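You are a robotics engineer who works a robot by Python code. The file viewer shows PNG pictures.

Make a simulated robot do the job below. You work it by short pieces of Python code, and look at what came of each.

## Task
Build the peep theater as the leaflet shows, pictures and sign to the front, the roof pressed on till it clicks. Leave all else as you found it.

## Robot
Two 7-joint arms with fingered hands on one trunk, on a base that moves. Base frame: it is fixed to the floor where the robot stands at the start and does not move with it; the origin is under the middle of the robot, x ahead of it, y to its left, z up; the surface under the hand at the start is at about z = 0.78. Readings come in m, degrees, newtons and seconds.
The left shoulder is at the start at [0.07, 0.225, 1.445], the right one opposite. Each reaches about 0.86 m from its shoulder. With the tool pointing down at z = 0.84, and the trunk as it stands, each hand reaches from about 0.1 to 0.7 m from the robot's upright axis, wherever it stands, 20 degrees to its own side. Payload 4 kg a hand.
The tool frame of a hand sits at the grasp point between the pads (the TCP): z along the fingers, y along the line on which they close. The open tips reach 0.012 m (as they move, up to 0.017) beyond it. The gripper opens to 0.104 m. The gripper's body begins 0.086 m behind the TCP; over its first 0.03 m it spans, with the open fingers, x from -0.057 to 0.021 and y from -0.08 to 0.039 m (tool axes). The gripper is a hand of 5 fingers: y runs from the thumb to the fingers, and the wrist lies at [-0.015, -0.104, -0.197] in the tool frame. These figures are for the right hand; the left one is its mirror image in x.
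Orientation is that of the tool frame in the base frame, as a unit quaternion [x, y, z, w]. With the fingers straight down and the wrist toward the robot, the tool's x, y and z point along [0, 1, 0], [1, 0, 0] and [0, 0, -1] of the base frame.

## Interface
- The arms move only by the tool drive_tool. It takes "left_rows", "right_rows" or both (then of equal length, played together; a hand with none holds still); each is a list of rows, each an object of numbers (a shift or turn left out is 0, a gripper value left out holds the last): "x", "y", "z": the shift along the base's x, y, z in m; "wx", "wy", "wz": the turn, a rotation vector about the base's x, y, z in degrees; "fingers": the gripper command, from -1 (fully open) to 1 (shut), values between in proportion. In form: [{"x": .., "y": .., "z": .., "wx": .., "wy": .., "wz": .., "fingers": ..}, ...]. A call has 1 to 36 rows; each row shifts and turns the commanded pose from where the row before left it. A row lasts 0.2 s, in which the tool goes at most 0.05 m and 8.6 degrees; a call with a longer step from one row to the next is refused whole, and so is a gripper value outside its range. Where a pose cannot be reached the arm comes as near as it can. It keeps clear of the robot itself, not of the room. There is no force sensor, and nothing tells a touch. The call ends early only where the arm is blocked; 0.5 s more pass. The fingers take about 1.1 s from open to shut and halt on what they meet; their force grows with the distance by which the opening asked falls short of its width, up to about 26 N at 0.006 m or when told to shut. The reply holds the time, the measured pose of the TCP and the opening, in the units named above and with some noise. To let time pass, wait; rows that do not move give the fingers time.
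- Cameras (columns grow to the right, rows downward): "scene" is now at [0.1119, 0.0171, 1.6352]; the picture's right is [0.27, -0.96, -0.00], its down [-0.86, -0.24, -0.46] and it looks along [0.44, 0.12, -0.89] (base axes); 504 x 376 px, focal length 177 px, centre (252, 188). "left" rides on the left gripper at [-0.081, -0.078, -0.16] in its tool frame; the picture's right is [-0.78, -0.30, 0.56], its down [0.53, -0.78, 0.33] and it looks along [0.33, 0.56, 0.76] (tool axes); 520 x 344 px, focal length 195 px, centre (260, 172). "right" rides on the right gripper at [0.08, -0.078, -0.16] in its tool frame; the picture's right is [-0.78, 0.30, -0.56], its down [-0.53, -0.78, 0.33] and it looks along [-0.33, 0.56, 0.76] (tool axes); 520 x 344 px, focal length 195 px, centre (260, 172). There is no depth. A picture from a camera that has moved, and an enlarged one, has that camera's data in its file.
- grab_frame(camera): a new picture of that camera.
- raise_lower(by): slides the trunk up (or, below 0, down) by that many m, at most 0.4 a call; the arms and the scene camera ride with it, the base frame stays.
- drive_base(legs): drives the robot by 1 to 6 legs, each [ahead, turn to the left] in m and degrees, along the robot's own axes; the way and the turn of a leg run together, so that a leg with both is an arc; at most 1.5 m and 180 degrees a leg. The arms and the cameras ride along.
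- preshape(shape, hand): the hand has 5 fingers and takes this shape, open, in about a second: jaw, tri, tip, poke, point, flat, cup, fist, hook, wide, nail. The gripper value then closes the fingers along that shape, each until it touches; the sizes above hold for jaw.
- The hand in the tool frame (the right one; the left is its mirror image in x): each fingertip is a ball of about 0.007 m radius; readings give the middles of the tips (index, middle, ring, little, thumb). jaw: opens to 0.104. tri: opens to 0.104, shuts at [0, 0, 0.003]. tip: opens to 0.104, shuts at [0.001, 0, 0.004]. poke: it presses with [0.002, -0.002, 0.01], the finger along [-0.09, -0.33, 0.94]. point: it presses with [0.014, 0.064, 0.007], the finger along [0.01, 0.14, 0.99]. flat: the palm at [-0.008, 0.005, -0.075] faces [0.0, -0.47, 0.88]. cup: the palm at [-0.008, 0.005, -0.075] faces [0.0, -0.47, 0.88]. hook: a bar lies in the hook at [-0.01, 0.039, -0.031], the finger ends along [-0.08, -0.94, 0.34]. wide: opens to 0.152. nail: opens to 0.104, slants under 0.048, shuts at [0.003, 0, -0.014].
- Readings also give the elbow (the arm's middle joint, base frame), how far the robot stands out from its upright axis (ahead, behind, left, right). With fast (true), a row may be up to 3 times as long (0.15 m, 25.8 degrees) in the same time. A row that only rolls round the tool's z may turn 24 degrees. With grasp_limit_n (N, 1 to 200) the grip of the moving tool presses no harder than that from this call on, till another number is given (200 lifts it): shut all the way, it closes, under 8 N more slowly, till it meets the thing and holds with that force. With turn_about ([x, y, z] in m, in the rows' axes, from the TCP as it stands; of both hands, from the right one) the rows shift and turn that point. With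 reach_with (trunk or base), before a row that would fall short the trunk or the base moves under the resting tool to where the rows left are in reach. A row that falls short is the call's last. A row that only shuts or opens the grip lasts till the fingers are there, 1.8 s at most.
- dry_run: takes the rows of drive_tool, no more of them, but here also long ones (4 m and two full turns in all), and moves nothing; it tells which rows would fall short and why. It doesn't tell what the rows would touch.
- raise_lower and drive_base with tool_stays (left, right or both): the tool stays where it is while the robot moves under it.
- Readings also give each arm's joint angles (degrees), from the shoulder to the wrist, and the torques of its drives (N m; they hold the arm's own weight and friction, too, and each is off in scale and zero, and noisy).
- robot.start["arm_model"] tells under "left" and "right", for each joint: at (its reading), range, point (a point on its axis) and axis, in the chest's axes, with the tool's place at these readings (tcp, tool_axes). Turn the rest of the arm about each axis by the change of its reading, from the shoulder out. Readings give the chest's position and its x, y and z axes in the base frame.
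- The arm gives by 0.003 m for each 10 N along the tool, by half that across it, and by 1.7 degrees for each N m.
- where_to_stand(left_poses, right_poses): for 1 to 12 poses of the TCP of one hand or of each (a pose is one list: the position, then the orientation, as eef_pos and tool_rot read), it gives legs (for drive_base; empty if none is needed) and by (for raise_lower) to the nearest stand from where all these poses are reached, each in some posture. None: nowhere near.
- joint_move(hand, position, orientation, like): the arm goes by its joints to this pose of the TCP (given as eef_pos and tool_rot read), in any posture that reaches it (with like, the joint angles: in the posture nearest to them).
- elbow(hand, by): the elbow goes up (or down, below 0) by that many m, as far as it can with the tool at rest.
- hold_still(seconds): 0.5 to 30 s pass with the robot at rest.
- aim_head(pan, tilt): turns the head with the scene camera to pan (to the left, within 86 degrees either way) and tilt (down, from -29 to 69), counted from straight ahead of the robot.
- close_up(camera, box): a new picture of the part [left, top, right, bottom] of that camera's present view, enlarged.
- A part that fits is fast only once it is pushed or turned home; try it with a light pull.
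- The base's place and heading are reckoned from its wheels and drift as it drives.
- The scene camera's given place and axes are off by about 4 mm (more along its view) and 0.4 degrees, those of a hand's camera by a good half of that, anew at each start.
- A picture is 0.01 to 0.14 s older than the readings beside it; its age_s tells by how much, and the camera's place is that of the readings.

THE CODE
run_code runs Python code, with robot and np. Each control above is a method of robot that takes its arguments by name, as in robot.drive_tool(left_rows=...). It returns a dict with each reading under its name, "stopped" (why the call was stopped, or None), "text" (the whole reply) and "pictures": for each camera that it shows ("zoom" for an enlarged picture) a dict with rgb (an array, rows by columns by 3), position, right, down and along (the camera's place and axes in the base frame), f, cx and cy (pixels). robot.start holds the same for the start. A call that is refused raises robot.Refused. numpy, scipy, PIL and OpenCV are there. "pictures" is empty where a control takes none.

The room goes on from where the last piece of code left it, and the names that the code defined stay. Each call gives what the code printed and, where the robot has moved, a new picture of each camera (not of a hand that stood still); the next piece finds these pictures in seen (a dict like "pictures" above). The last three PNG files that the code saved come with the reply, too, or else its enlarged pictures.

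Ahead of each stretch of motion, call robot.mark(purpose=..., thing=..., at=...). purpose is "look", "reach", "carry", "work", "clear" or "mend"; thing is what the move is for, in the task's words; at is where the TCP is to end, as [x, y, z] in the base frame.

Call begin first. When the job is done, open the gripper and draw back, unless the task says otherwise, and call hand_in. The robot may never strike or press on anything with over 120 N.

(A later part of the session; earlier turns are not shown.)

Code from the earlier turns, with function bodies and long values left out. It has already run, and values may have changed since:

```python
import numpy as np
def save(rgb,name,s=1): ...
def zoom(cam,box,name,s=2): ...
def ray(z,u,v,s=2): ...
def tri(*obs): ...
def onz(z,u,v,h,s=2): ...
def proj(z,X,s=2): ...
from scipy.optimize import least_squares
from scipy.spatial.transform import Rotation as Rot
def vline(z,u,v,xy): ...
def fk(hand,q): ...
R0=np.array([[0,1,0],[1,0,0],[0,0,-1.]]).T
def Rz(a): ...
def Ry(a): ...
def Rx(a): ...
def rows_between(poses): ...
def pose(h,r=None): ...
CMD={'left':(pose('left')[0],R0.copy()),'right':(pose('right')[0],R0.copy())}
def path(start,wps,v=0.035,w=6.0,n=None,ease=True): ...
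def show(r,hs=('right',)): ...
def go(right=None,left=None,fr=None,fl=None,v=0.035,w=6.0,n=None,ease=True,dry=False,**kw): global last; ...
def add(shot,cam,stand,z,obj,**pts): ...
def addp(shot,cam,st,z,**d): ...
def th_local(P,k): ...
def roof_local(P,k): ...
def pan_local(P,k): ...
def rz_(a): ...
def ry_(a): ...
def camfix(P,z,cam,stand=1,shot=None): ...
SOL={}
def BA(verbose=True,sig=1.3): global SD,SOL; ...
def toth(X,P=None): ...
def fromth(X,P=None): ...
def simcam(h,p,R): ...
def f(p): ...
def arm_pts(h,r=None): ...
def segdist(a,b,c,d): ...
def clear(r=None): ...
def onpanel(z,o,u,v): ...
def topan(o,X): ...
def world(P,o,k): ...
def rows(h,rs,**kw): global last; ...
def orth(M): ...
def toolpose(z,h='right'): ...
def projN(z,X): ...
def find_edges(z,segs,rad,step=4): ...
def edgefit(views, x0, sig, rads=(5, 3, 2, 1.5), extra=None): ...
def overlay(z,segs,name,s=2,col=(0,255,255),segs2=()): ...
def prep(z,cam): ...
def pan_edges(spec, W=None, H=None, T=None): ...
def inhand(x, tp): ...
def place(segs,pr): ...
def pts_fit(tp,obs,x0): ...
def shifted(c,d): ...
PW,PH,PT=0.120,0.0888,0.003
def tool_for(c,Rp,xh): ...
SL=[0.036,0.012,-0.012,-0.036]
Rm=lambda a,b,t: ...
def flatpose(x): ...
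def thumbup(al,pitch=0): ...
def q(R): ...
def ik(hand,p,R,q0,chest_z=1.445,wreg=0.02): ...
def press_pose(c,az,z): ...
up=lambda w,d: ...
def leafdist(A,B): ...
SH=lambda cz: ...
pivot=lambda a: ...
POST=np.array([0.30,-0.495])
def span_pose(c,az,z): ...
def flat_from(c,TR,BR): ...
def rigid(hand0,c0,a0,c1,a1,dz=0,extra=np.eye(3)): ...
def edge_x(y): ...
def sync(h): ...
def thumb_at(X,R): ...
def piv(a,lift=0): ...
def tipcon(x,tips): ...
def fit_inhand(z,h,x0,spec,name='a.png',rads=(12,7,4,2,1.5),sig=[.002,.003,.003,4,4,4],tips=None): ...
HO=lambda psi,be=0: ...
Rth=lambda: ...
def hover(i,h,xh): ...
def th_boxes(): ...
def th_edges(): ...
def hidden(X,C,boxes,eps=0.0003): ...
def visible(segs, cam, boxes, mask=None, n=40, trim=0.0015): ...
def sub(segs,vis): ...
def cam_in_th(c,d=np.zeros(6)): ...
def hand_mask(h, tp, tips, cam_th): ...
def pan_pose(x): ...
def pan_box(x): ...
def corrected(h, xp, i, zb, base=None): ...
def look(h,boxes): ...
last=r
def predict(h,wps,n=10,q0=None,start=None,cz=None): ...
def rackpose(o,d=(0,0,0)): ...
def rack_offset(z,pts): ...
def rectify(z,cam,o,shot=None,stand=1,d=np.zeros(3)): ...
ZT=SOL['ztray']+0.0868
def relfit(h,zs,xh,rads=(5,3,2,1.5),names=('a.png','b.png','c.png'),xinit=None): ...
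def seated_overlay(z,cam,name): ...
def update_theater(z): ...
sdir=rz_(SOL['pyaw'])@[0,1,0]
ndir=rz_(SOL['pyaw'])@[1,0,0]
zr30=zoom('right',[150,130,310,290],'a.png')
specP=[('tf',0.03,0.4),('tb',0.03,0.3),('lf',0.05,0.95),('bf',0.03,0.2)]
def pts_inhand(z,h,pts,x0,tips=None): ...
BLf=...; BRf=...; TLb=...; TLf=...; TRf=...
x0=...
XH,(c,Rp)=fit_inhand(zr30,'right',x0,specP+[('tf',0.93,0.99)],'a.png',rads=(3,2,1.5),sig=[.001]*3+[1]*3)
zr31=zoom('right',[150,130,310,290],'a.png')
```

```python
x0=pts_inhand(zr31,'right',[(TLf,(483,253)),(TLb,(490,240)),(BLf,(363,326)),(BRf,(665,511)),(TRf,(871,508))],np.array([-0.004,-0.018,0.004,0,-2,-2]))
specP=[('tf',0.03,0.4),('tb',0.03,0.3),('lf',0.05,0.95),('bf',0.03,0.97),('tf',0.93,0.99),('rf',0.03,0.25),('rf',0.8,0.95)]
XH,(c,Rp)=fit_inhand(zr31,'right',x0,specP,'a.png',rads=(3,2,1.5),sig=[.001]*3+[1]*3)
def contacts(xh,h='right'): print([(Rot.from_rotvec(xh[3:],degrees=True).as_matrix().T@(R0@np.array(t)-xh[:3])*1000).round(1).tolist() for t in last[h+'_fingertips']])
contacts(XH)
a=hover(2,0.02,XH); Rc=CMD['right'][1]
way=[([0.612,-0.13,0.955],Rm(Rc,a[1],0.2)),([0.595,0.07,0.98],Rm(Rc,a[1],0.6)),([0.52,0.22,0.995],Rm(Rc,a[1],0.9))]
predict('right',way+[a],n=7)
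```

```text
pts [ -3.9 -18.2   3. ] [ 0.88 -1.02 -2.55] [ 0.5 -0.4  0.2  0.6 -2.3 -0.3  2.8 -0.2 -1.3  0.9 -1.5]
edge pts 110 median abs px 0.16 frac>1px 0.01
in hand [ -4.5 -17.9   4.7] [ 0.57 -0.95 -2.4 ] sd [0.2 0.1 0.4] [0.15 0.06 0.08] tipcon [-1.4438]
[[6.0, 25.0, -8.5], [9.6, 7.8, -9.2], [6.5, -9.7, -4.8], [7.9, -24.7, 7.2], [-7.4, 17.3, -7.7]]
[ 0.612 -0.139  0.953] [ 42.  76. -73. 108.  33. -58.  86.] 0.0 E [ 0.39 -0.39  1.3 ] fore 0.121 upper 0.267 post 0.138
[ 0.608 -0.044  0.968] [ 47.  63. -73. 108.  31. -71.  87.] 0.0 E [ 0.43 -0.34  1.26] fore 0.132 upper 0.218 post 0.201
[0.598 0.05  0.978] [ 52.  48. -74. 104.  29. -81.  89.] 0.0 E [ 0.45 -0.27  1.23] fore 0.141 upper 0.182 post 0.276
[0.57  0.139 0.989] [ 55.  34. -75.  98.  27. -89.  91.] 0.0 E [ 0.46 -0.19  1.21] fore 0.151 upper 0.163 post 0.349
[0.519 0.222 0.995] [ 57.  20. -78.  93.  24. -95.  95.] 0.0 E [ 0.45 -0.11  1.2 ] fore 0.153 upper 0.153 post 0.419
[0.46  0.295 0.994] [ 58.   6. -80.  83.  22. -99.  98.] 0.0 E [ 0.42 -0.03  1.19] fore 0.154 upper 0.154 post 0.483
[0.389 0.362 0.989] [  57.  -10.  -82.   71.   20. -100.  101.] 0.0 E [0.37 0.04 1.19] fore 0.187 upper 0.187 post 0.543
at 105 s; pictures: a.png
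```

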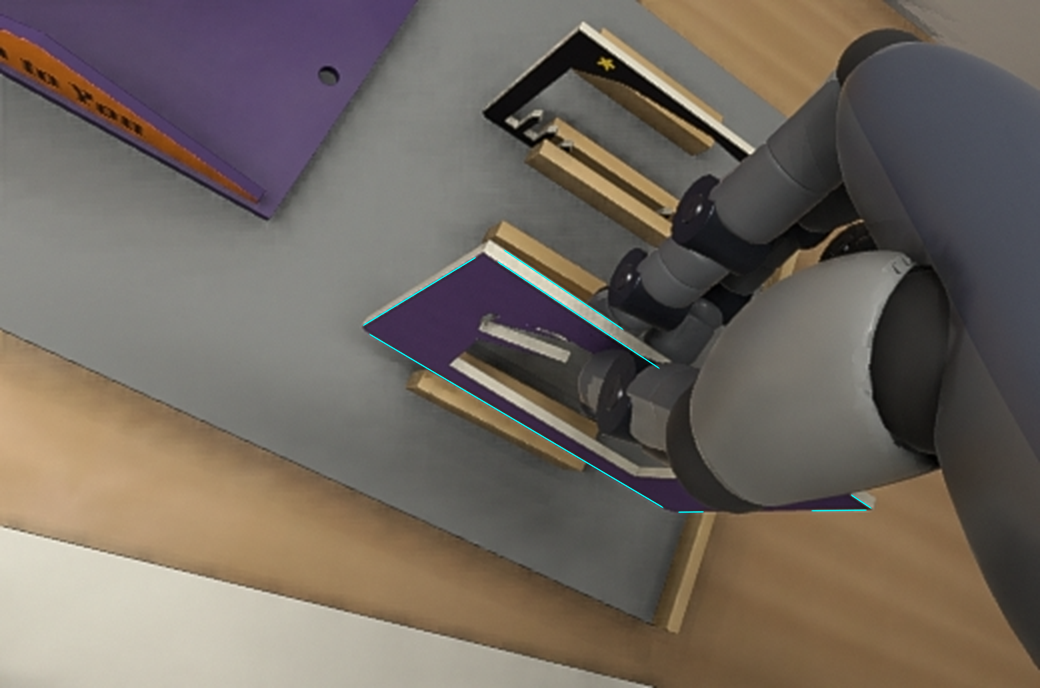

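```python
b=hover(2,0.007,XH)
way2=way+[(a[0]+[0.04,-0.035,0.003],a[1]),(a[0]+[0.004,-0.003,-0.003],a[1]),b]
go(right=way2,v=0.036,dry=True)
r=go(right=way2,v=0.036); clear(); print(r['right_fingertips'],[k for k in r if 'reach' in k])
BXR=[('right',[110,150,320,344]),('left',[310,70,460,250])]
XP,XH=relfit('right',look('right',BXR),XH); contacts(XH)
```

```text
23 every row is in reach
right fingertips at the last pose, as now bent (base frame): [[0.39, 0.367, 0.97], [0.393, 0.35, 0.97], [0.391, 0.333, 0.974], [0.392, 0.318, 0.987], [0.376, 0.36, 0.972]]
t 109.5 stopped None
right [0.3866 0.3627 0.9734] rot [-0.57  0.89  3.4 ] w 0.0 elbow [0.3767, 0.0497, 1.208] q [59.7, -9.7, -88.2, 69.4, 25.1, -96.8, 105.7]
   err mm [-2.6  0.9 -2.3] deg [ 0.01 -0.05  0.02] tau [15.24, -3.82, 4.97, 2.95, -0.83, -0.16, 0.03]
forearm axis to leaflet edge 0.1953 wrist [0.2855 0.344  1.1738] elbow [0.3752 0.0483 1.2058]
[[0.0069, 0.0027, 0.0034], [-0.0108, 0.0061, 0.0041], [-0.0278, 0.003, 0.0015], [-0.043, 0.0023, -0.0118], [-0.0003, -0.011, 0.0029]] []
edge pts 148 median abs px 0.21 frac>1px 0.02
edge pts 167 median abs px 0.24 frac>1px 0.04
 score 428 [-13.2   0.7 184. ] [ 0.51  0.28 -0.01]
 score 428 [-13.2   0.7 184. ] [ 0.5   0.29 -0.02]
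 score 384 [-12.3   0.5 182.1] [1.32 1.46 0.51]
 cam right [ 1.1 -1.3 -0.9] [-0.31 -0.17  0.04]
 cam left [-0.2  0.  -0.5] [-0.01  0.05  0.05]
panel top [-13.2   0.7 184. ] rot [ 0.5   0.29 -0.02] sd [0.24 0.22 0.38] [0.14 0.09 0.08]
bottom L [-13.6  61.5  95.7] R [-13.7 -58.5  94.6] in hand [ -4.1 -17.7   4.5] [ 1.29 -0.47 -2.34] tipcon [-3.]
[[5.7, 24.6, -8.5], [9.8, 7.1, -8.9], [7.4, -10.0, -5.9], [7.5, -24.9, 7.8], [-7.7, 16.9, -7.8]]
at 110 s; pictures: scene, right, a.png, b.png
```

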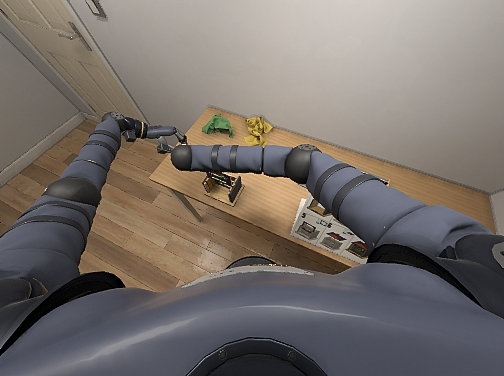

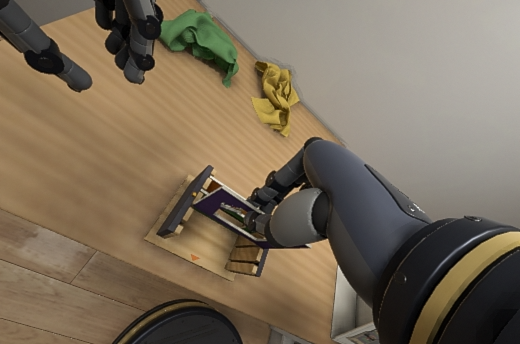

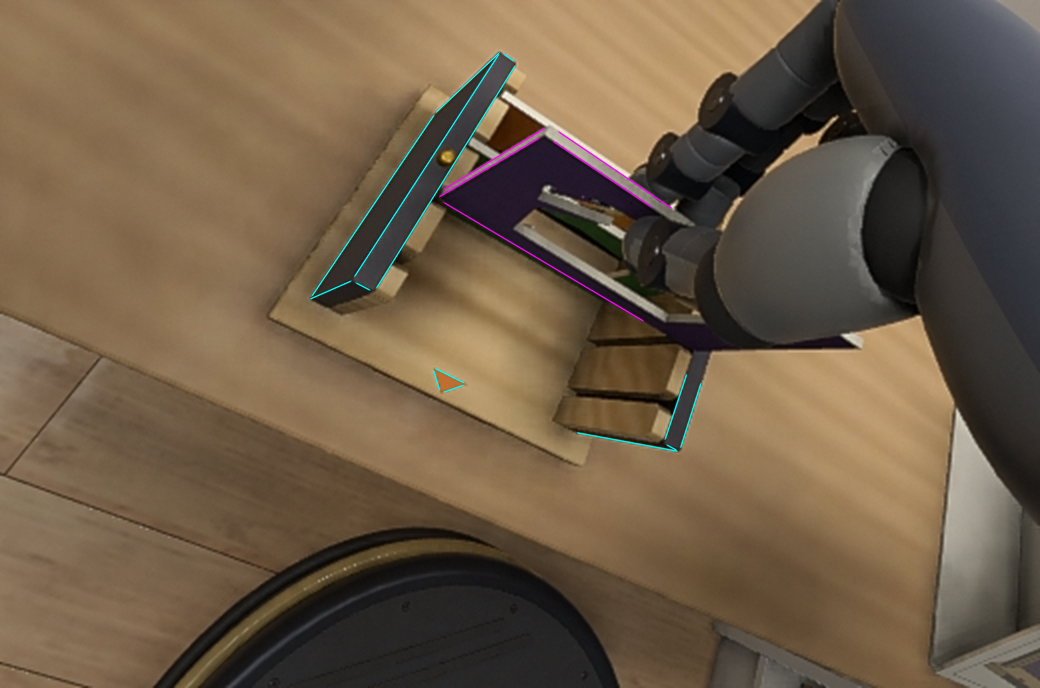

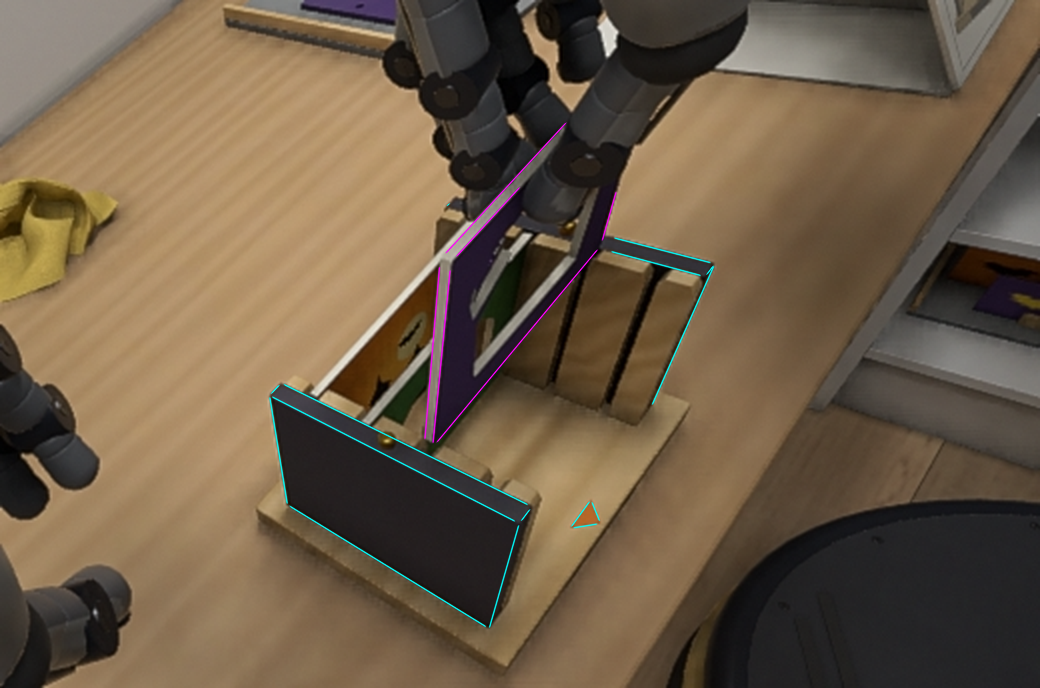

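```python
r=go(right=[corrected('right',XP,2,0.092)],n=2)
XP,XH=relfit('right',look('right',BXR),XH)
```

```text
t 110.2 stopped None
right [0.3884 0.3617 0.9718] rot [-0.97  0.81  3.49] w 0.0 elbow [0.3748, 0.0441, 1.2038] q [59.6, -9.6, -88.4, 69.1, 25.0, -96.7, 105.4]
   err mm [-2.   0.6 -0.6] deg [0.11 0.16 0.08] tau [15.36, -4.23, 4.75, 2.51, -0.87, -0.1, 0.01]
edge pts 151 median abs px 0.22 frac>1px 0.02
edge pts 169 median abs px 0.23 frac>1px 0.04
 score 416 [-11.4  -1.2 180.9] [ 0.24  0.4  -0.04]
 score 417 [-11.4  -1.2 180.9] [ 0.23  0.35 -0.07]
 score 417 [-11.3  -1.1 180.8] [0.22 0.49 0.02]
 cam right [ 0.7 -1.  -1.2] [-0.34 -0.11 -0.01]
 cam left [-0.1  0.  -0.7] [0.   0.08 0.04]
panel top [-11.3  -1.1 180.8] rot [0.22 0.49 0.02] sd [0.24 0.22 0.39] [0.16 0.1  0.09]
bottom L [-12.1  59.2  92.3] R [-12.1 -60.8  91.8] in hand [ -3.7 -17.8   3.9] [ 1.47 -0.12 -2.27] tipcon [1.3]
at 110 s; pictures: scene, a.png, b.png
```

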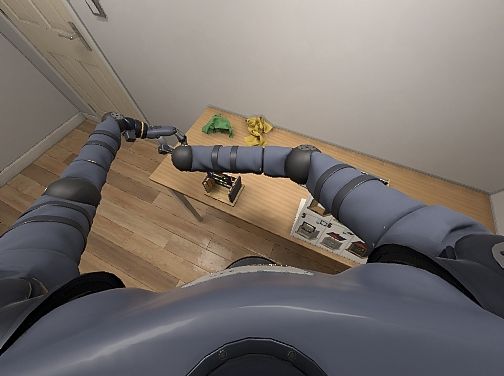

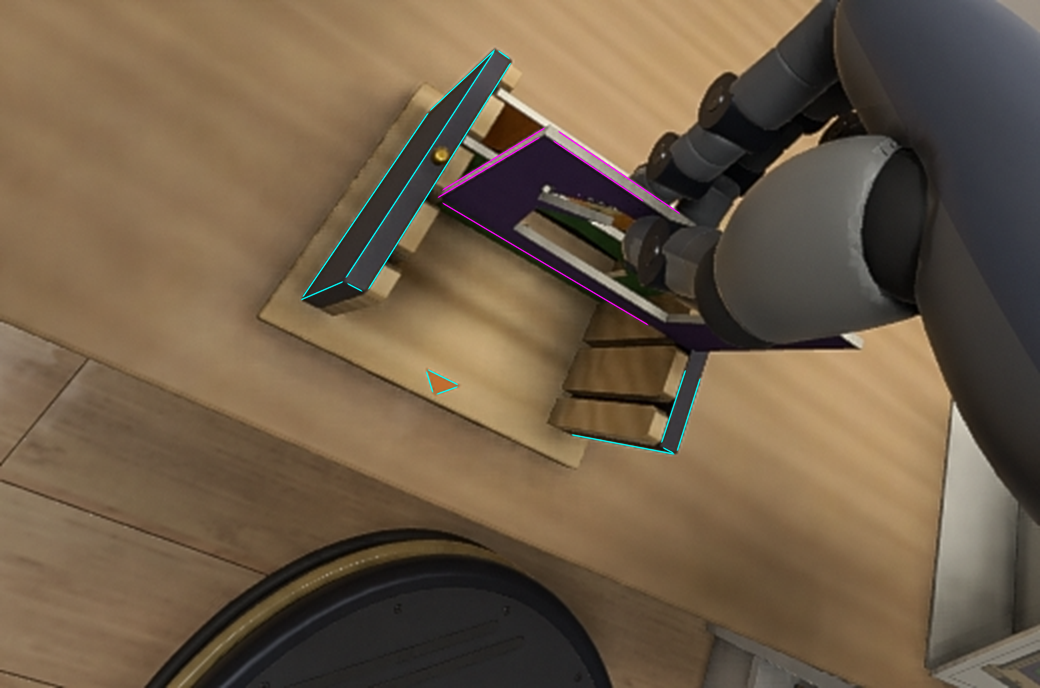

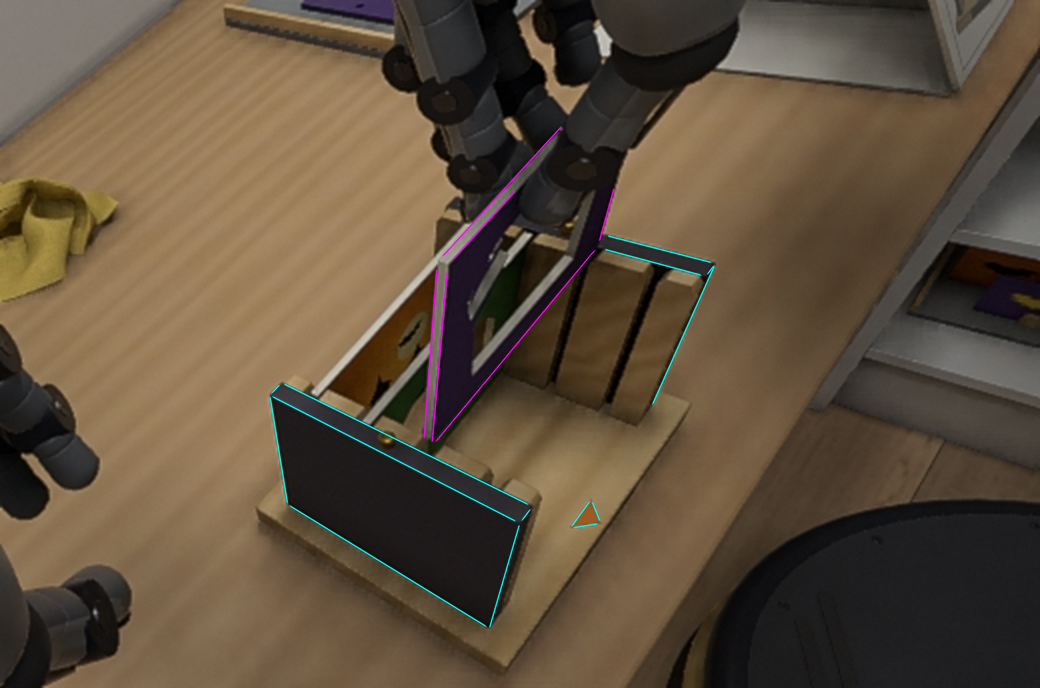

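```python
p,R=CMD['right']
print(robot.dry_run(right_rows=[{'z':-0.04},{'z':-0.04}])['text'])
r=go(right=[(p+[-0.0002,0.0004,-0.003],R),(p+[-0.0004,0.0007,-0.017],R)],v=0.005)
XP,XH=relfit('right',look('right',BXR),XH)
```

```text
every row is in reach
right fingertips at the last pose, as now bent (base frame): [[0.392, 0.366, 0.887], [0.395, 0.349, 0.887], [0.393, 0.332, 0.891], [0.393, 0.317, 0.904], [0.379, 0.359, 0.888]]
t 111.5 stopped None
right [0.3892 0.3609 0.9544] rot [-0.97  0.81  3.49] w 0.0 elbow [0.3724, 0.0503, 1.1962] q [58.1, -10.2, -89.2, 66.7, 23.9, -94.7, 105.6]
   err mm [-0.8 -0.9 -1. ] deg [0.11 0.16 0.08] tau [15.16, -4.81, 4.68, 2.66, -0.89, -0.16, 0.05]
edge pts 156 median abs px 0.28 frac>1px 0.13
edge pts 167 median abs px 0.26 frac>1px 0.04
 score 414 [-12.2  -0.8 164.6] [ 0.17  0.17 -0.42]
 score 413 [-12.2  -0.8 164.5] [ 0.19  0.18 -0.41]
 score 413 [-12.2  -0.7 164.7] [ 0.15  0.16 -0.44]
 cam right [ 1.7 -0.5  0.6] [-0.28 -0.12  0.  ]
 cam left [-0.1  0.  -0.6] [-0.01  0.03  0.  ]
panel top [-12.2  -0.8 164.6] rot [ 0.17  0.17 -0.42] sd [0.3  0.26 0.56] [0.21 0.11 0.13]
bottom L [-12.   59.5  75.9] R [-12.9 -60.5  75.6] in hand [ -4.3 -17.7   5.1] [ 1.39 -0.5  -2.75] tipcon [2.9]
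at 112 s; pictures: scene, right, a.png, b.png
```

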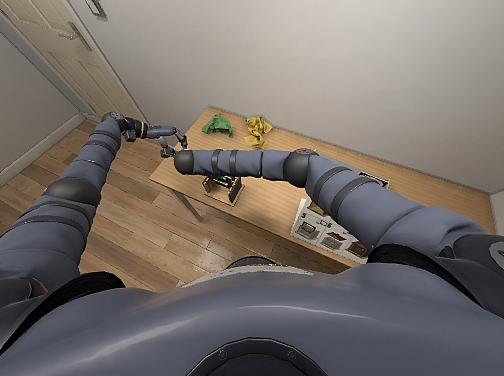

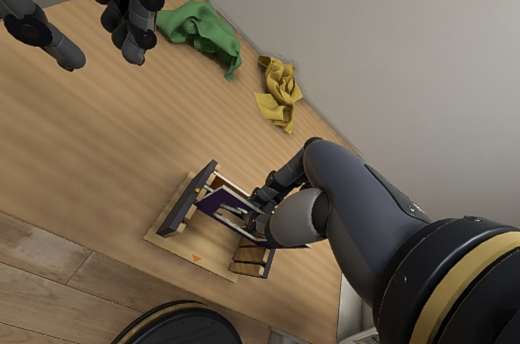

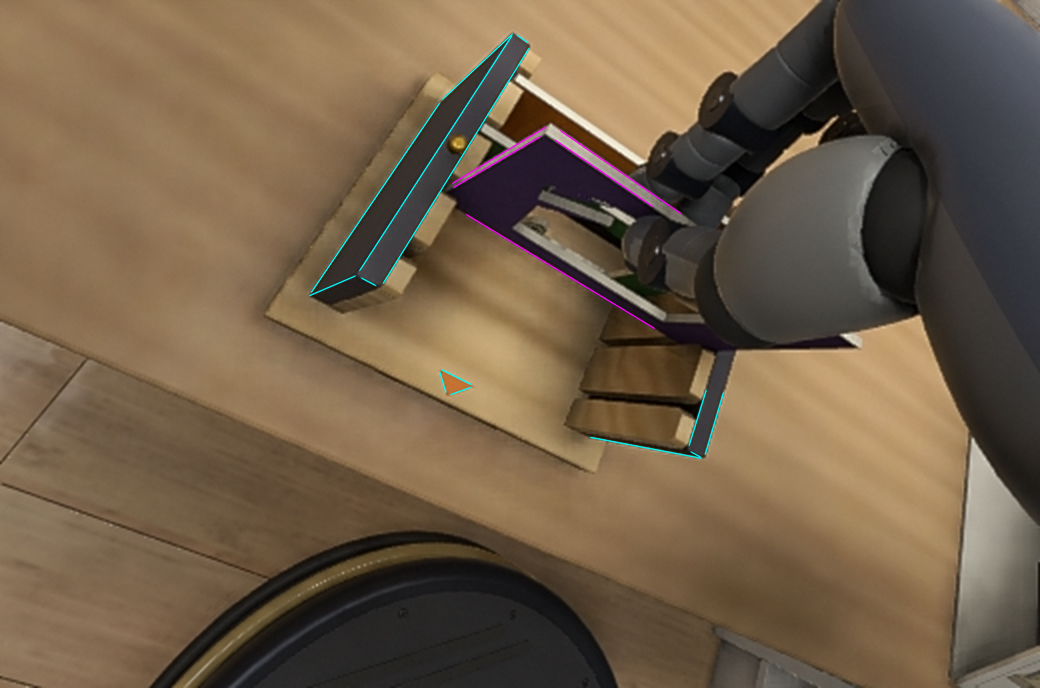

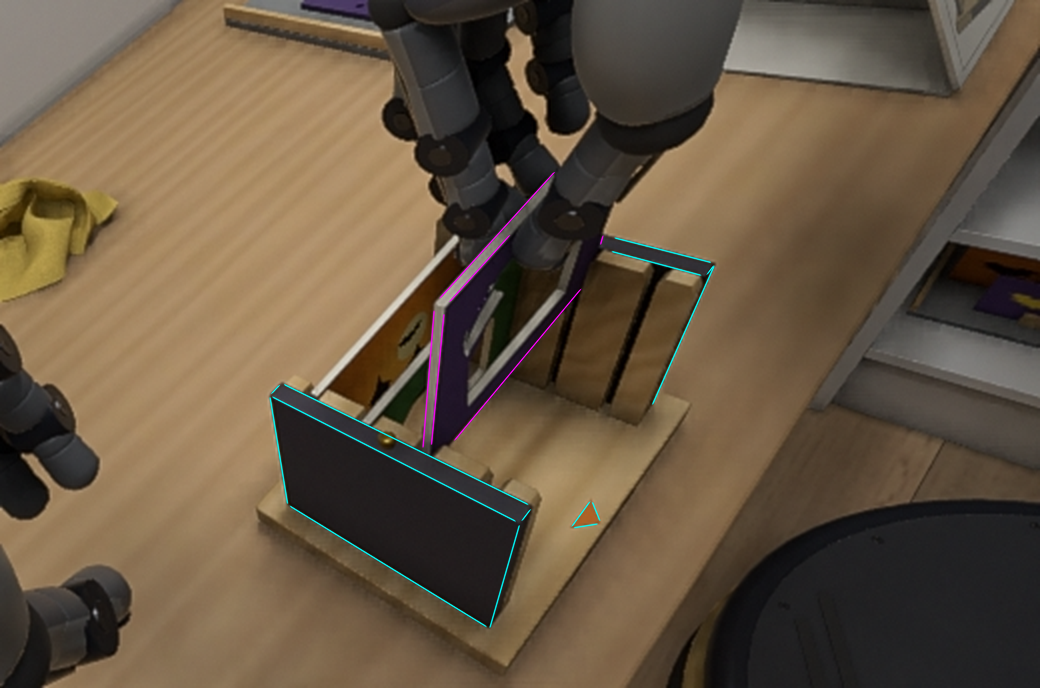

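```python
p,R=CMD['right']
r=go(right=[(p+[0,0.0004,-0.063],R)],v=0.012)
XP,XH=relfit('right',look('right',[('right',[110,130,330,344]),('left',[310,90,460,250])]),XH,names=('c.png',))
if abs(XP[0]-SL[2])<0.003 and XP[2]<PH+0.02:
    robot.mark(purpose='clear',thing='purple picture panel',at=[0.389,0.361,0.935])
    r=rows('right',[{'fingers':0.8},{'z':0.008,'fingers':0.7},{'z':0.017,'fingers':0.55},{'z':0.018}])
    zs=look('right',[('right',[110,130,330,344]),('left',[310,90,460,250])])
    SEATED=[0,1,2]
    seated_overlay(zs[0][1],'right','a.png'); seated_overlay(zs[1][1],'left','b.png')
```

```text
t 113.2 stopped None
right [0.3881 0.3616 0.8916] rot [-0.97  0.81  3.4 ] w 0.0 elbow [0.3459, 0.0516, 1.1737] q [53.7, -12.7, -93.0, 56.7, 21.5, -86.0, 107.0]
   err mm [-1.9 -0.6 -0.8] deg [ 0.11  0.16 -0.01] tau [14.48, -4.71, 3.71, 2.36, -0.57, -0.63, -0.02]
edge pts 164 median abs px 0.21 frac>1px 0.02
edge pts 165 median abs px 0.23 frac>1px 0.03
 score 348 [-12.2  -1.3 100.4] [ 0.72  0.01 -0.1 ]
 score 348 [-12.1  -1.3 100.2] [ 0.91  0.01 -0.05]
 score 348 [-12.2  -1.3 100.5] [ 0.64  0.01 -0.1 ]
 cam right [ 0.9 -0.3 -1. ] [-0.19 -0.1  -0.04]
 cam left [ 0.4 -1.3  0.4] [-0.    0.05 -0.08]
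panel top [-12.1  -1.3 100.2] rot [ 0.91  0.01 -0.05] sd [0.35 0.3  0.98] [1.09 0.12 0.35]
bottom L [-12.1  60.1  12.4] R [-12.2 -59.9  10.5] in hand [ -3.3 -17.7   3.8] [ 2.08 -0.69 -2.48] tipcon [-0.4]
t 115.1 stopped None
right [0.3893 0.3602 0.9352] rot [-1.38  0.57  3.32] w 0.0208 elbow [0.3632, 0.0505, 1.1887] q [57.6, -11.1, -91.3, 63.5, 24.2, -92.2, 106.4]
   err mm [-0.7 -2.  -0.2] deg [-0.29 -0.1  -0.08] tau [15.08, -5.08, 4.44, 2.27, -0.79, -0.16, -0.03]
tips [[0.006, 0.0198, 0.0052], [-0.0114, 0.0196, 0.0054], [-0.0277, 0.019, 0.0], [-0.0434, 0.0206, -0.0117], [-0.0001, -0.0194, 0.003]]
edge pts 157 median abs px 0.18 frac>1px 0.04
right [ 1.1 -0.7 -0.2] [-0.18 -0.01  0.01]
edge pts 224 median abs px 0.24 frac>1px 0.06
left [ 0.3 -0.9  1. ] [-0.04 -0.01 -0.01]
at 115 s; pictures: scene, right, c.png, a.png, b.png
```

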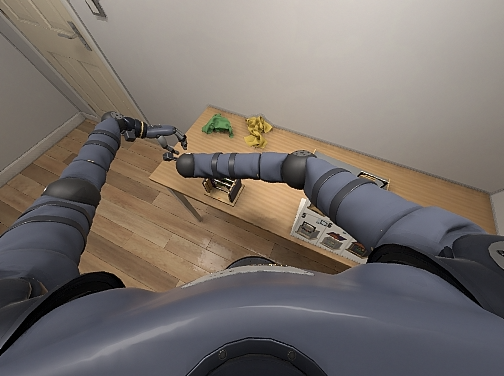

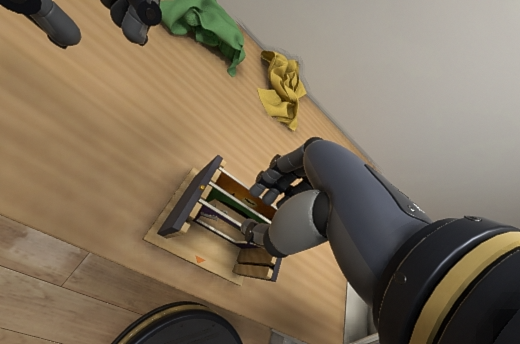

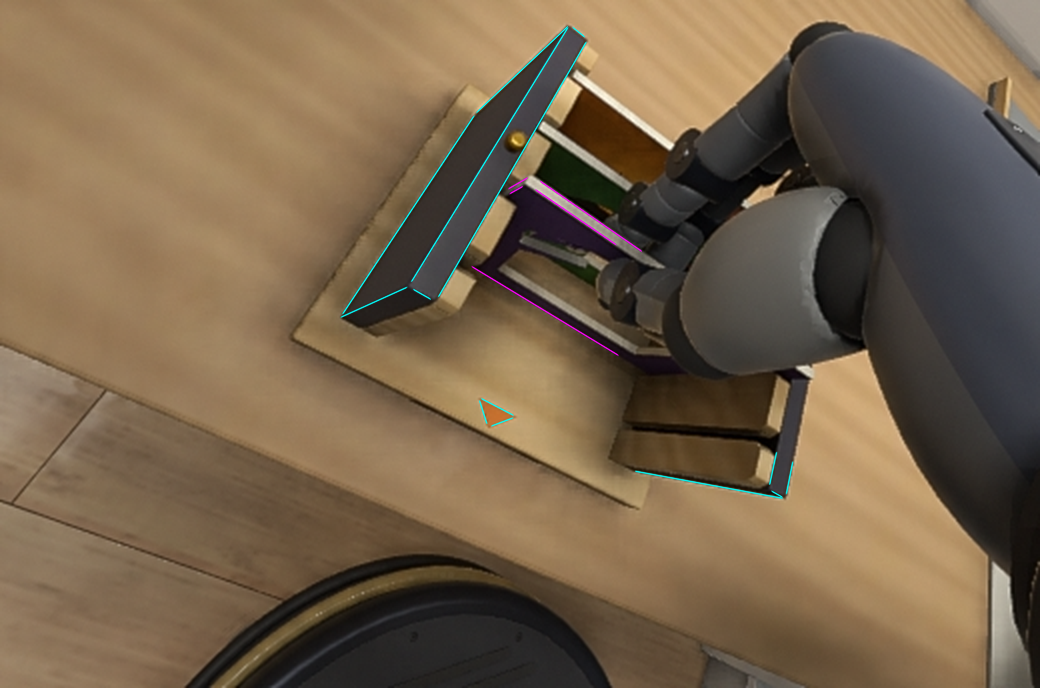

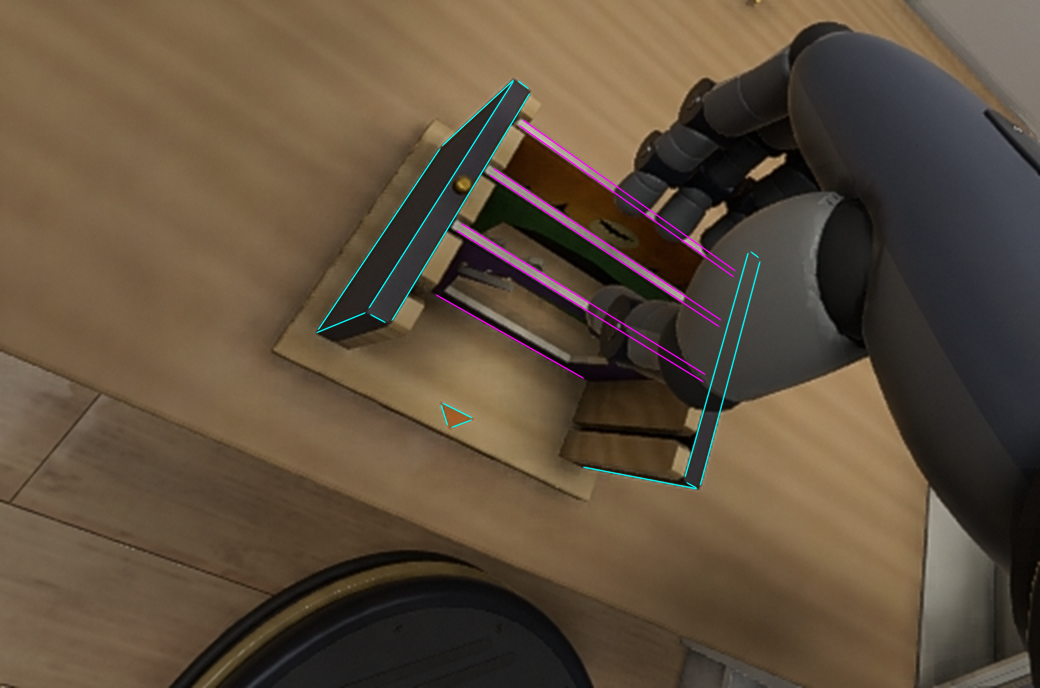

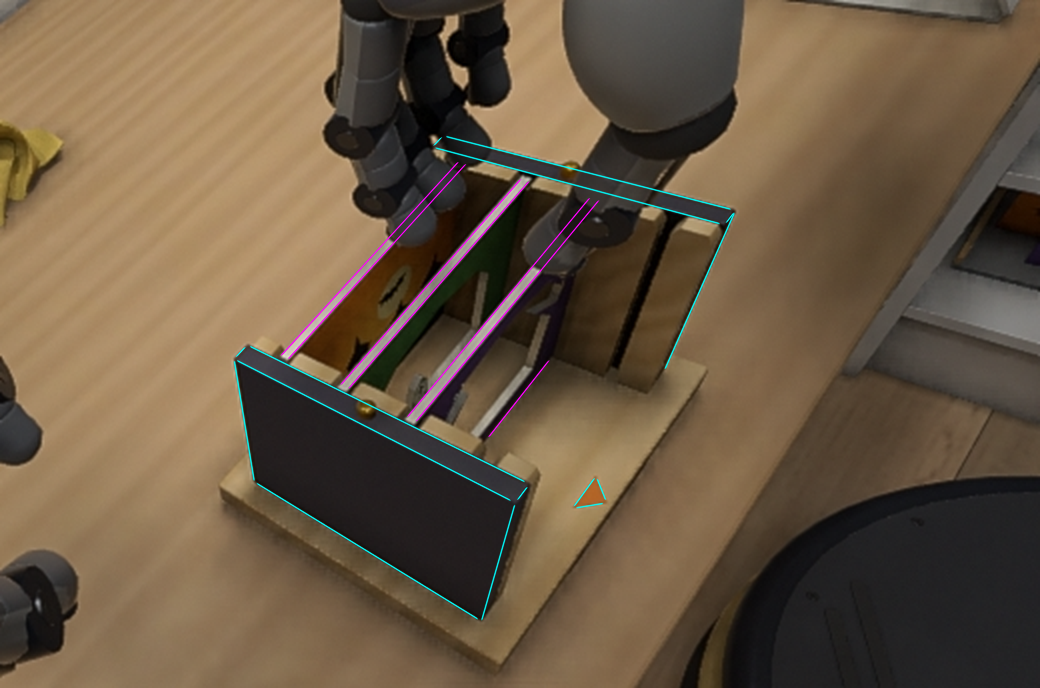

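```python
K=np.array([SOL['kx'],SOL['ky']]); Rk=Rz(SOL['kyaw'])@R0
gk=np.array([*K,ZT-0.0035])-0.030*sdir+0.0015*ndir; print(gk)
way=[([0.46,0.28,0.97],Rz(2)@R0),([0.62,0.10,0.985],Rz(-1)@R0),([0.695,-0.14,0.955],Rk),(gk+[0.002,0.003,0.045],Rk)]
qq=predict('right',way,n=8)
predict('right',[(gk,Rk)],n=2,q0=qq,start=way[-1])
go(right=way,v=0.04,dry=True)
```

```text
[ 0.7034 -0.2957  0.8731]
[0.449 0.293 0.967] [ 60.   5. -89.  83.  26. -96. 106.] 0.0 E [ 0.43 -0.02  1.2 ] fore 0.161 upper 0.162 post 0.489
[0.515 0.224 0.978] [ 62.  20. -87.  91.  27. -92. 103.] 0.0 E [ 0.46 -0.1   1.22] fore 0.158 upper 0.169 post 0.43
[0.584 0.154 0.984] [ 63.  32. -86.  94.  29. -85.  98.] 0.0 E [ 0.48 -0.17  1.24] fore 0.157 upper 0.187 post 0.373
[0.631 0.076 0.984] [ 62.  45. -85.  97.  31. -78.  93.] 0.0 E [ 0.48 -0.23  1.25] fore 0.154 upper 0.204 post 0.314
[ 0.666 -0.013  0.976] [ 60.  57. -85.  97.  32. -68.  89.] 0.0 E [ 0.46 -0.3   1.27] fore 0.152 upper 0.224 post 0.251
[ 0.69  -0.107  0.961] [ 58.  67. -86.  95.  33. -56.  86.] 0.0 E [ 0.43 -0.35  1.29] fore 0.153 upper 0.247 post 0.195
[ 0.701 -0.2    0.943] [ 54.  75. -87.  90.  35. -43.  82.] 0.0 E [ 0.41 -0.39  1.31] fore 0.144 upper 0.272 post 0.151
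[ 0.705 -0.293  0.918] [ 50.  80. -90.  81.  39. -27.  77.] 0.0 E [ 0.39 -0.41  1.32] fore 0.127 upper 0.287 post 0.125
[ 0.704 -0.294  0.896] [ 48.  77. -91.  77.  36. -25.  81.] 0.0 E [ 0.39 -0.4   1.3 ] fore 0.112 upper 0.274 post 0.134
[ 0.703 -0.296  0.873] [ 45.  75. -90.  74.  33. -23.  84.] 0.0 E [ 0.4  -0.39  1.29] fore 0.097 upper 0.26 post 0.143
23 every row is in reach
right fingertips at the last pose, as now bent (base frame): [[0.723, -0.289, 0.912], [0.722, -0.306, 0.912], [0.72, -0.323, 0.917], [0.721, -0.338, 0.929], [0.684, -0.292, 0.914]]
at 115 s; pictures: scene
```

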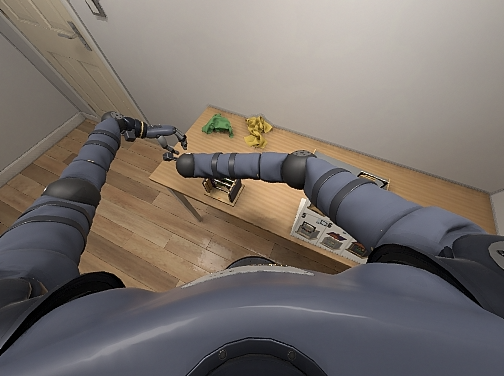

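```python
robot.mark(purpose='reach',thing='black picture frame',at=gk.tolist())
r=go(right=way+[(gk+[0.002,0.0015,0.018],Rk)],v=0.04); clear(); print('post',np.linalg.norm(np.array(r['right_elbow'][:2])-POST))
def black_rel(name='a.png'):
    z=zoom('right',[120,120,300,290],name); c=prep(z,'right'); tp=toolpose(z)
    V=[(lambda d:c,lambda d:place(pan_edges([('tf',0.03,0.68),('tb',0.03,0.6),('lf',0.05,0.95),('bf',0.03,0.2)]),rackpose('k',d)))]
    d,sd=edgefit(V,[0,0,0.0],[.001]*3,rads=(5,3,2),extra=lambda d:np.repeat(d/.001,6)); print(d,sd); overlay(c,V[0][1](d),name)
    p,R=rackpose('k',d); print([(R.T@(tp[0]+tp[1]@np.array(t)-p)*1000).round(1).tolist() for t in last['right_fingertips']], 'tcp',(R.T@(tp[0]-p)*1000).round(1)); return z
zr32=black_rel(); zl32=zoom('left',[345,0,430,56],'b.png')
```

```text
t 121.1 stopped None
right [ 0.7034 -0.2947  0.8908] rot [ 0.   0.  -4.3] w 0.0208 elbow [0.3915, -0.4001, 1.2973] q [45.1, 77.1, -87.7, 76.9, 35.9, -25.0, 79.7]
   err mm [-2.  -0.5 -0.3] deg [0.  0.  0.1] tau [9.25, 10.8, 5.12, -0.53, -0.32, 0.1, -0.05]
forearm axis to leaflet edge 0.1072 wrist [ 0.598  -0.302   1.0879] elbow [ 0.3908 -0.3989  1.298 ]
post 0.13182662856949653
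edge pts 97 median abs px 0.31 frac>1px 0.0
[-0.0004  0.0013  0.0003] [0.0002 0.0001 0.0004]
[[22.2, -23.3, 9.4], [22.0, -40.7, 9.2], [21.5, -57.0, 14.6], [23.1, -72.7, 26.3], [-17.0, -29.5, 11.6]] tcp [  2.4 -29.3  14.6]
at 121 s; pictures: scene, right, a.png, b.png
```

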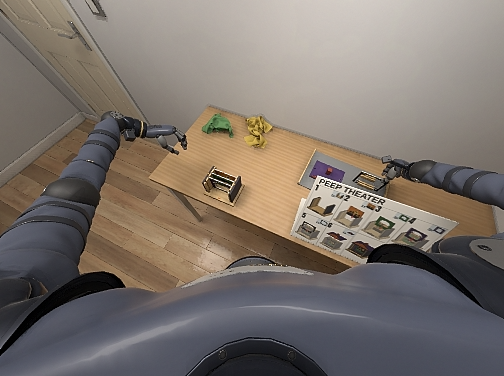

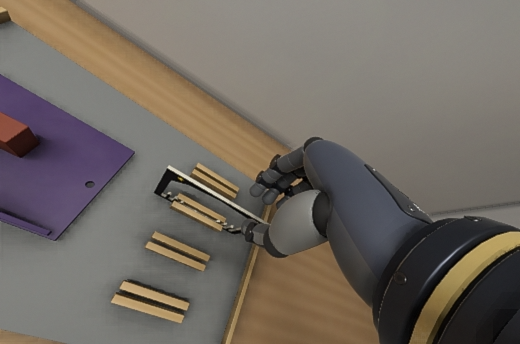

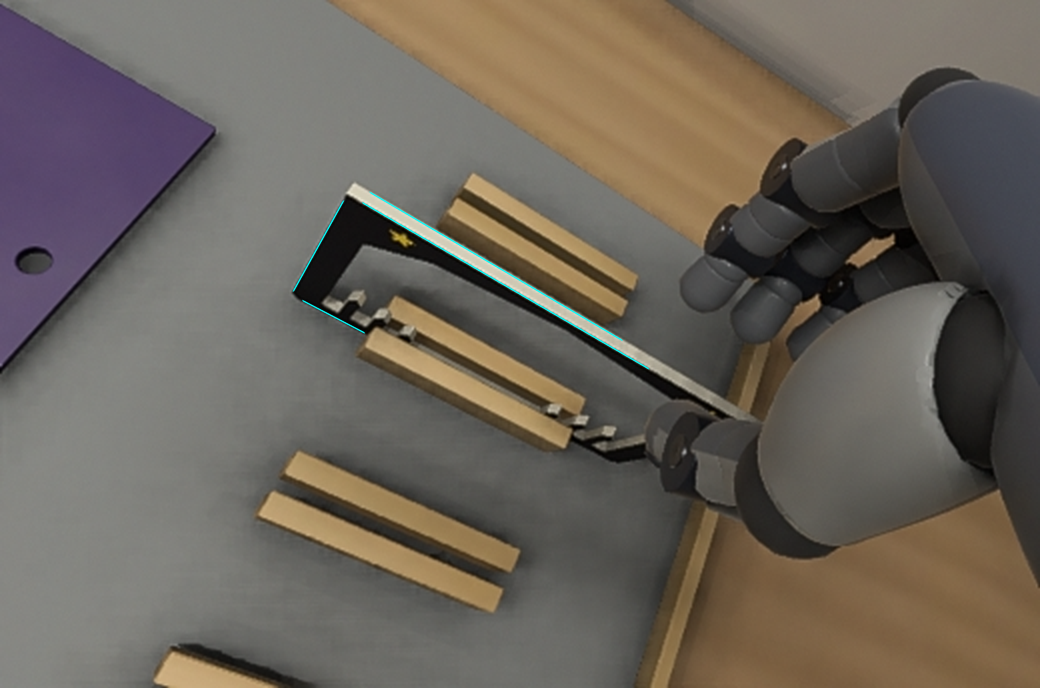

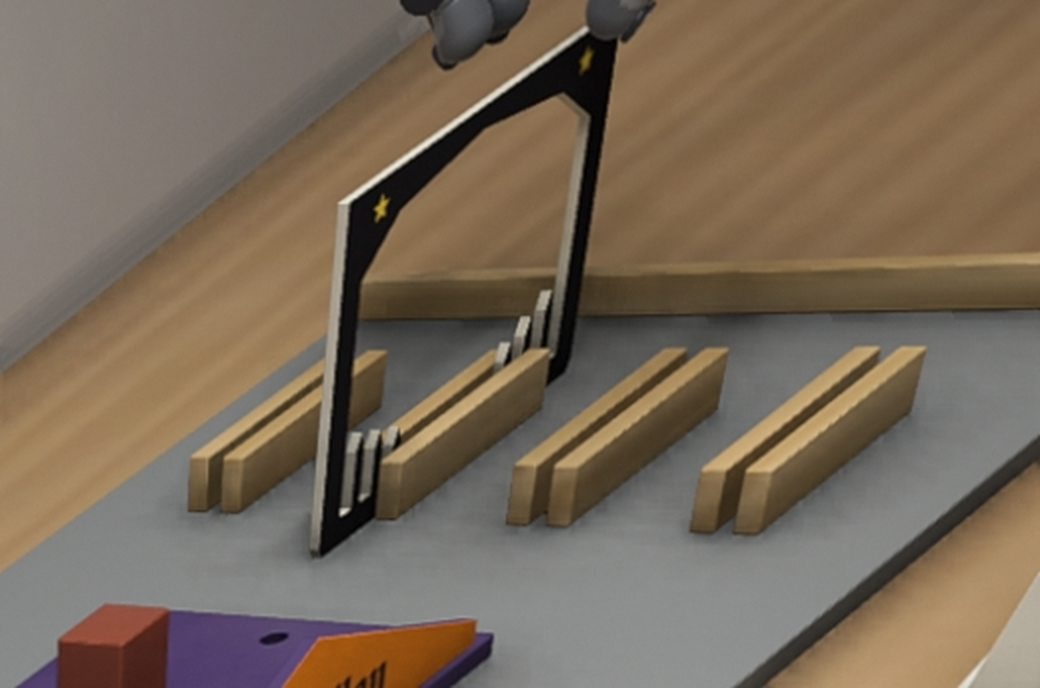

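```python
p,R=CMD['right']
r=go(right=[(p+[-0.001,0,-0.0178],R)],n=3)
zr33=black_rel(); zl33=zoom('left',[345,0,430,56],'b.png')
```

```text
t 122.1 stopped None
right [ 0.7045 -0.2949  0.8733] rot [ 0.   0.  -4.3] w 0.0208 elbow [0.4004, -0.39, 1.291] q [44.5, 74.5, -89.7, 73.5, 32.8, -22.9, 83.6]
   err mm [ 0.1 -0.7 -0. ] deg [0.  0.  0.1] tau [8.52, 9.78, 4.94, -1.09, -0.42, 0.07, 0.06]
edge pts 106 median abs px 0.35 frac>1px 0.0
[ 0.0005 -0.0008  0.0004] [0.0002 0.0001 0.0004]
[[21.6, -23.4, -8.7], [21.4, -40.8, -8.9], [20.8, -57.1, -3.5], [22.4, -72.8, 8.2], [-17.6, -29.5, -6.6]] tcp [  1.8 -29.4  -3.5]
at 122 s; pictures: scene, right, a.png, b.png
```

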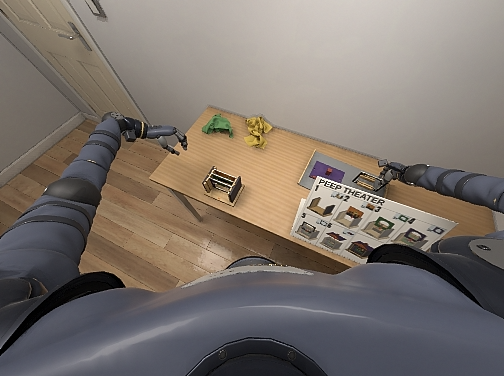

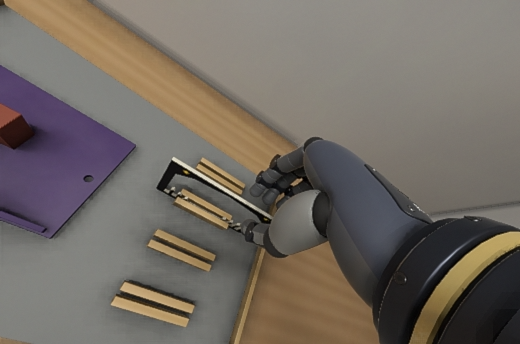

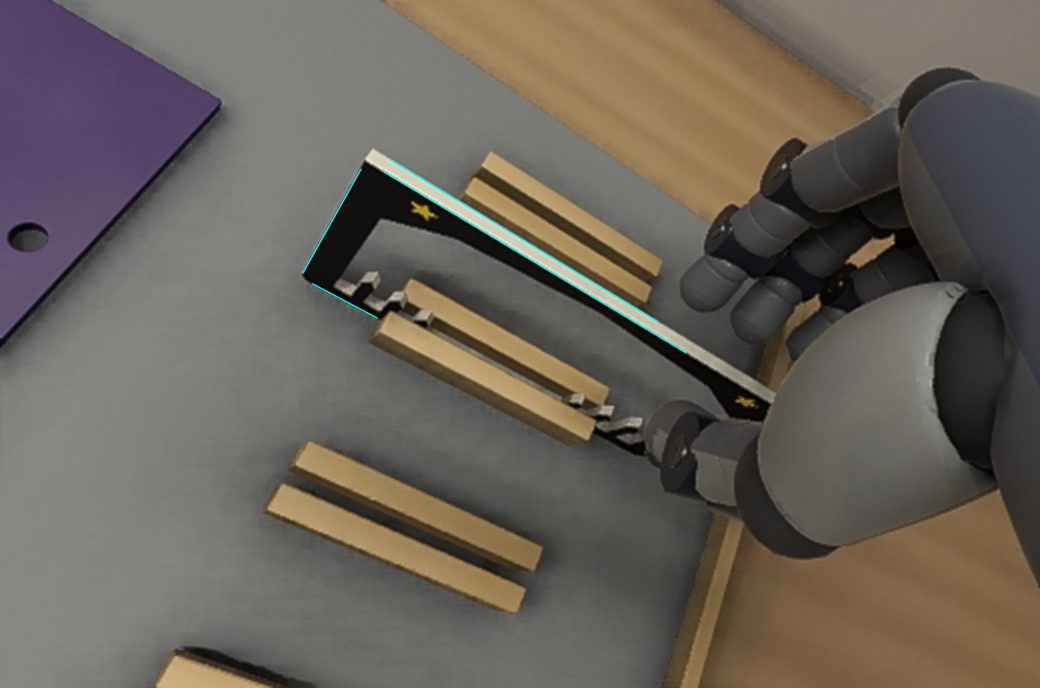

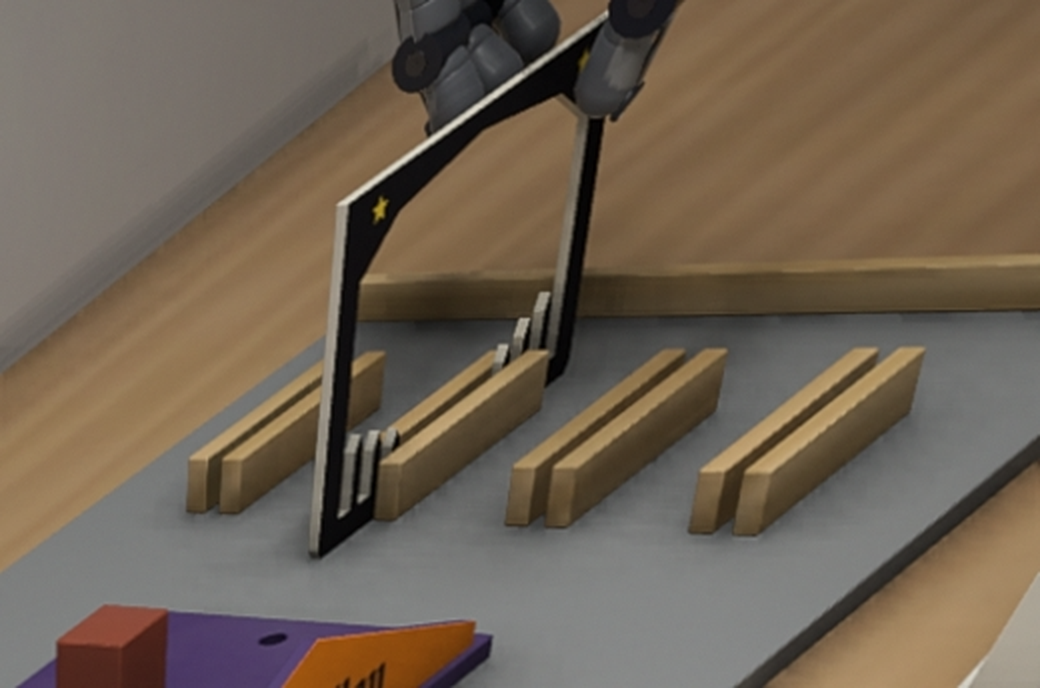

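```python
r=rows('right',[{'fingers':0.97}],grasp_limit_n=4)
zr34=zoom('right',[120,120,300,290],'a.png'); zl34=zoom('left',[345,0,430,56],'b.png')
specK=[('tf',0.03,0.72),('tb',0.03,0.6),('lf',0.05,0.95),('bf',0.03,0.2)]
XH,(c,Rp)=fit_inhand(zr34,'right',[-0.002,0.0294,0.0035,0,0,0],specK,'a.png',rads=(5,3,2,1.5),sig=[.001]*3+[1]*3); contacts(XH)
```

```text
t 123.4 stopped None
right [ 0.7044 -0.2949  0.8735] rot [-0.16  0.   -4.3 ] w 0.0 elbow [0.4004, -0.39, 1.291] q [44.5, 74.5, -89.6, 73.5, 32.8, -23.0, 83.5]
   err mm [ 0.  -0.7  0.2] deg [-0.16  0.01  0.1 ] tau [8.69, 9.79, 4.81, -1.0, -0.38, 0.2, 0.07]
tips [[0.0063, 0.0044, 0.0037], [-0.0114, 0.0053, 0.0043], [-0.0278, 0.004, 0.0009], [-0.0431, 0.0028, -0.0136], [-0.0003, -0.0103, 0.0034]]
edge pts 109 median abs px 0.28 frac>1px 0.0
in hand [-2.  29.3  5.1] [ 0.12  0.22 -1.19] sd [0.2 0.1 0.4] [0.14 0.1  0.12] tipcon [0.3363]
[[6.9, -22.9, -8.8], [8.2, -40.6, -9.3], [7.2, -57.0, -5.9], [6.3, -72.3, 8.6], [-7.6, -29.8, -8.5]]
at 123 s; pictures: scene, right, b.png, a.png
```

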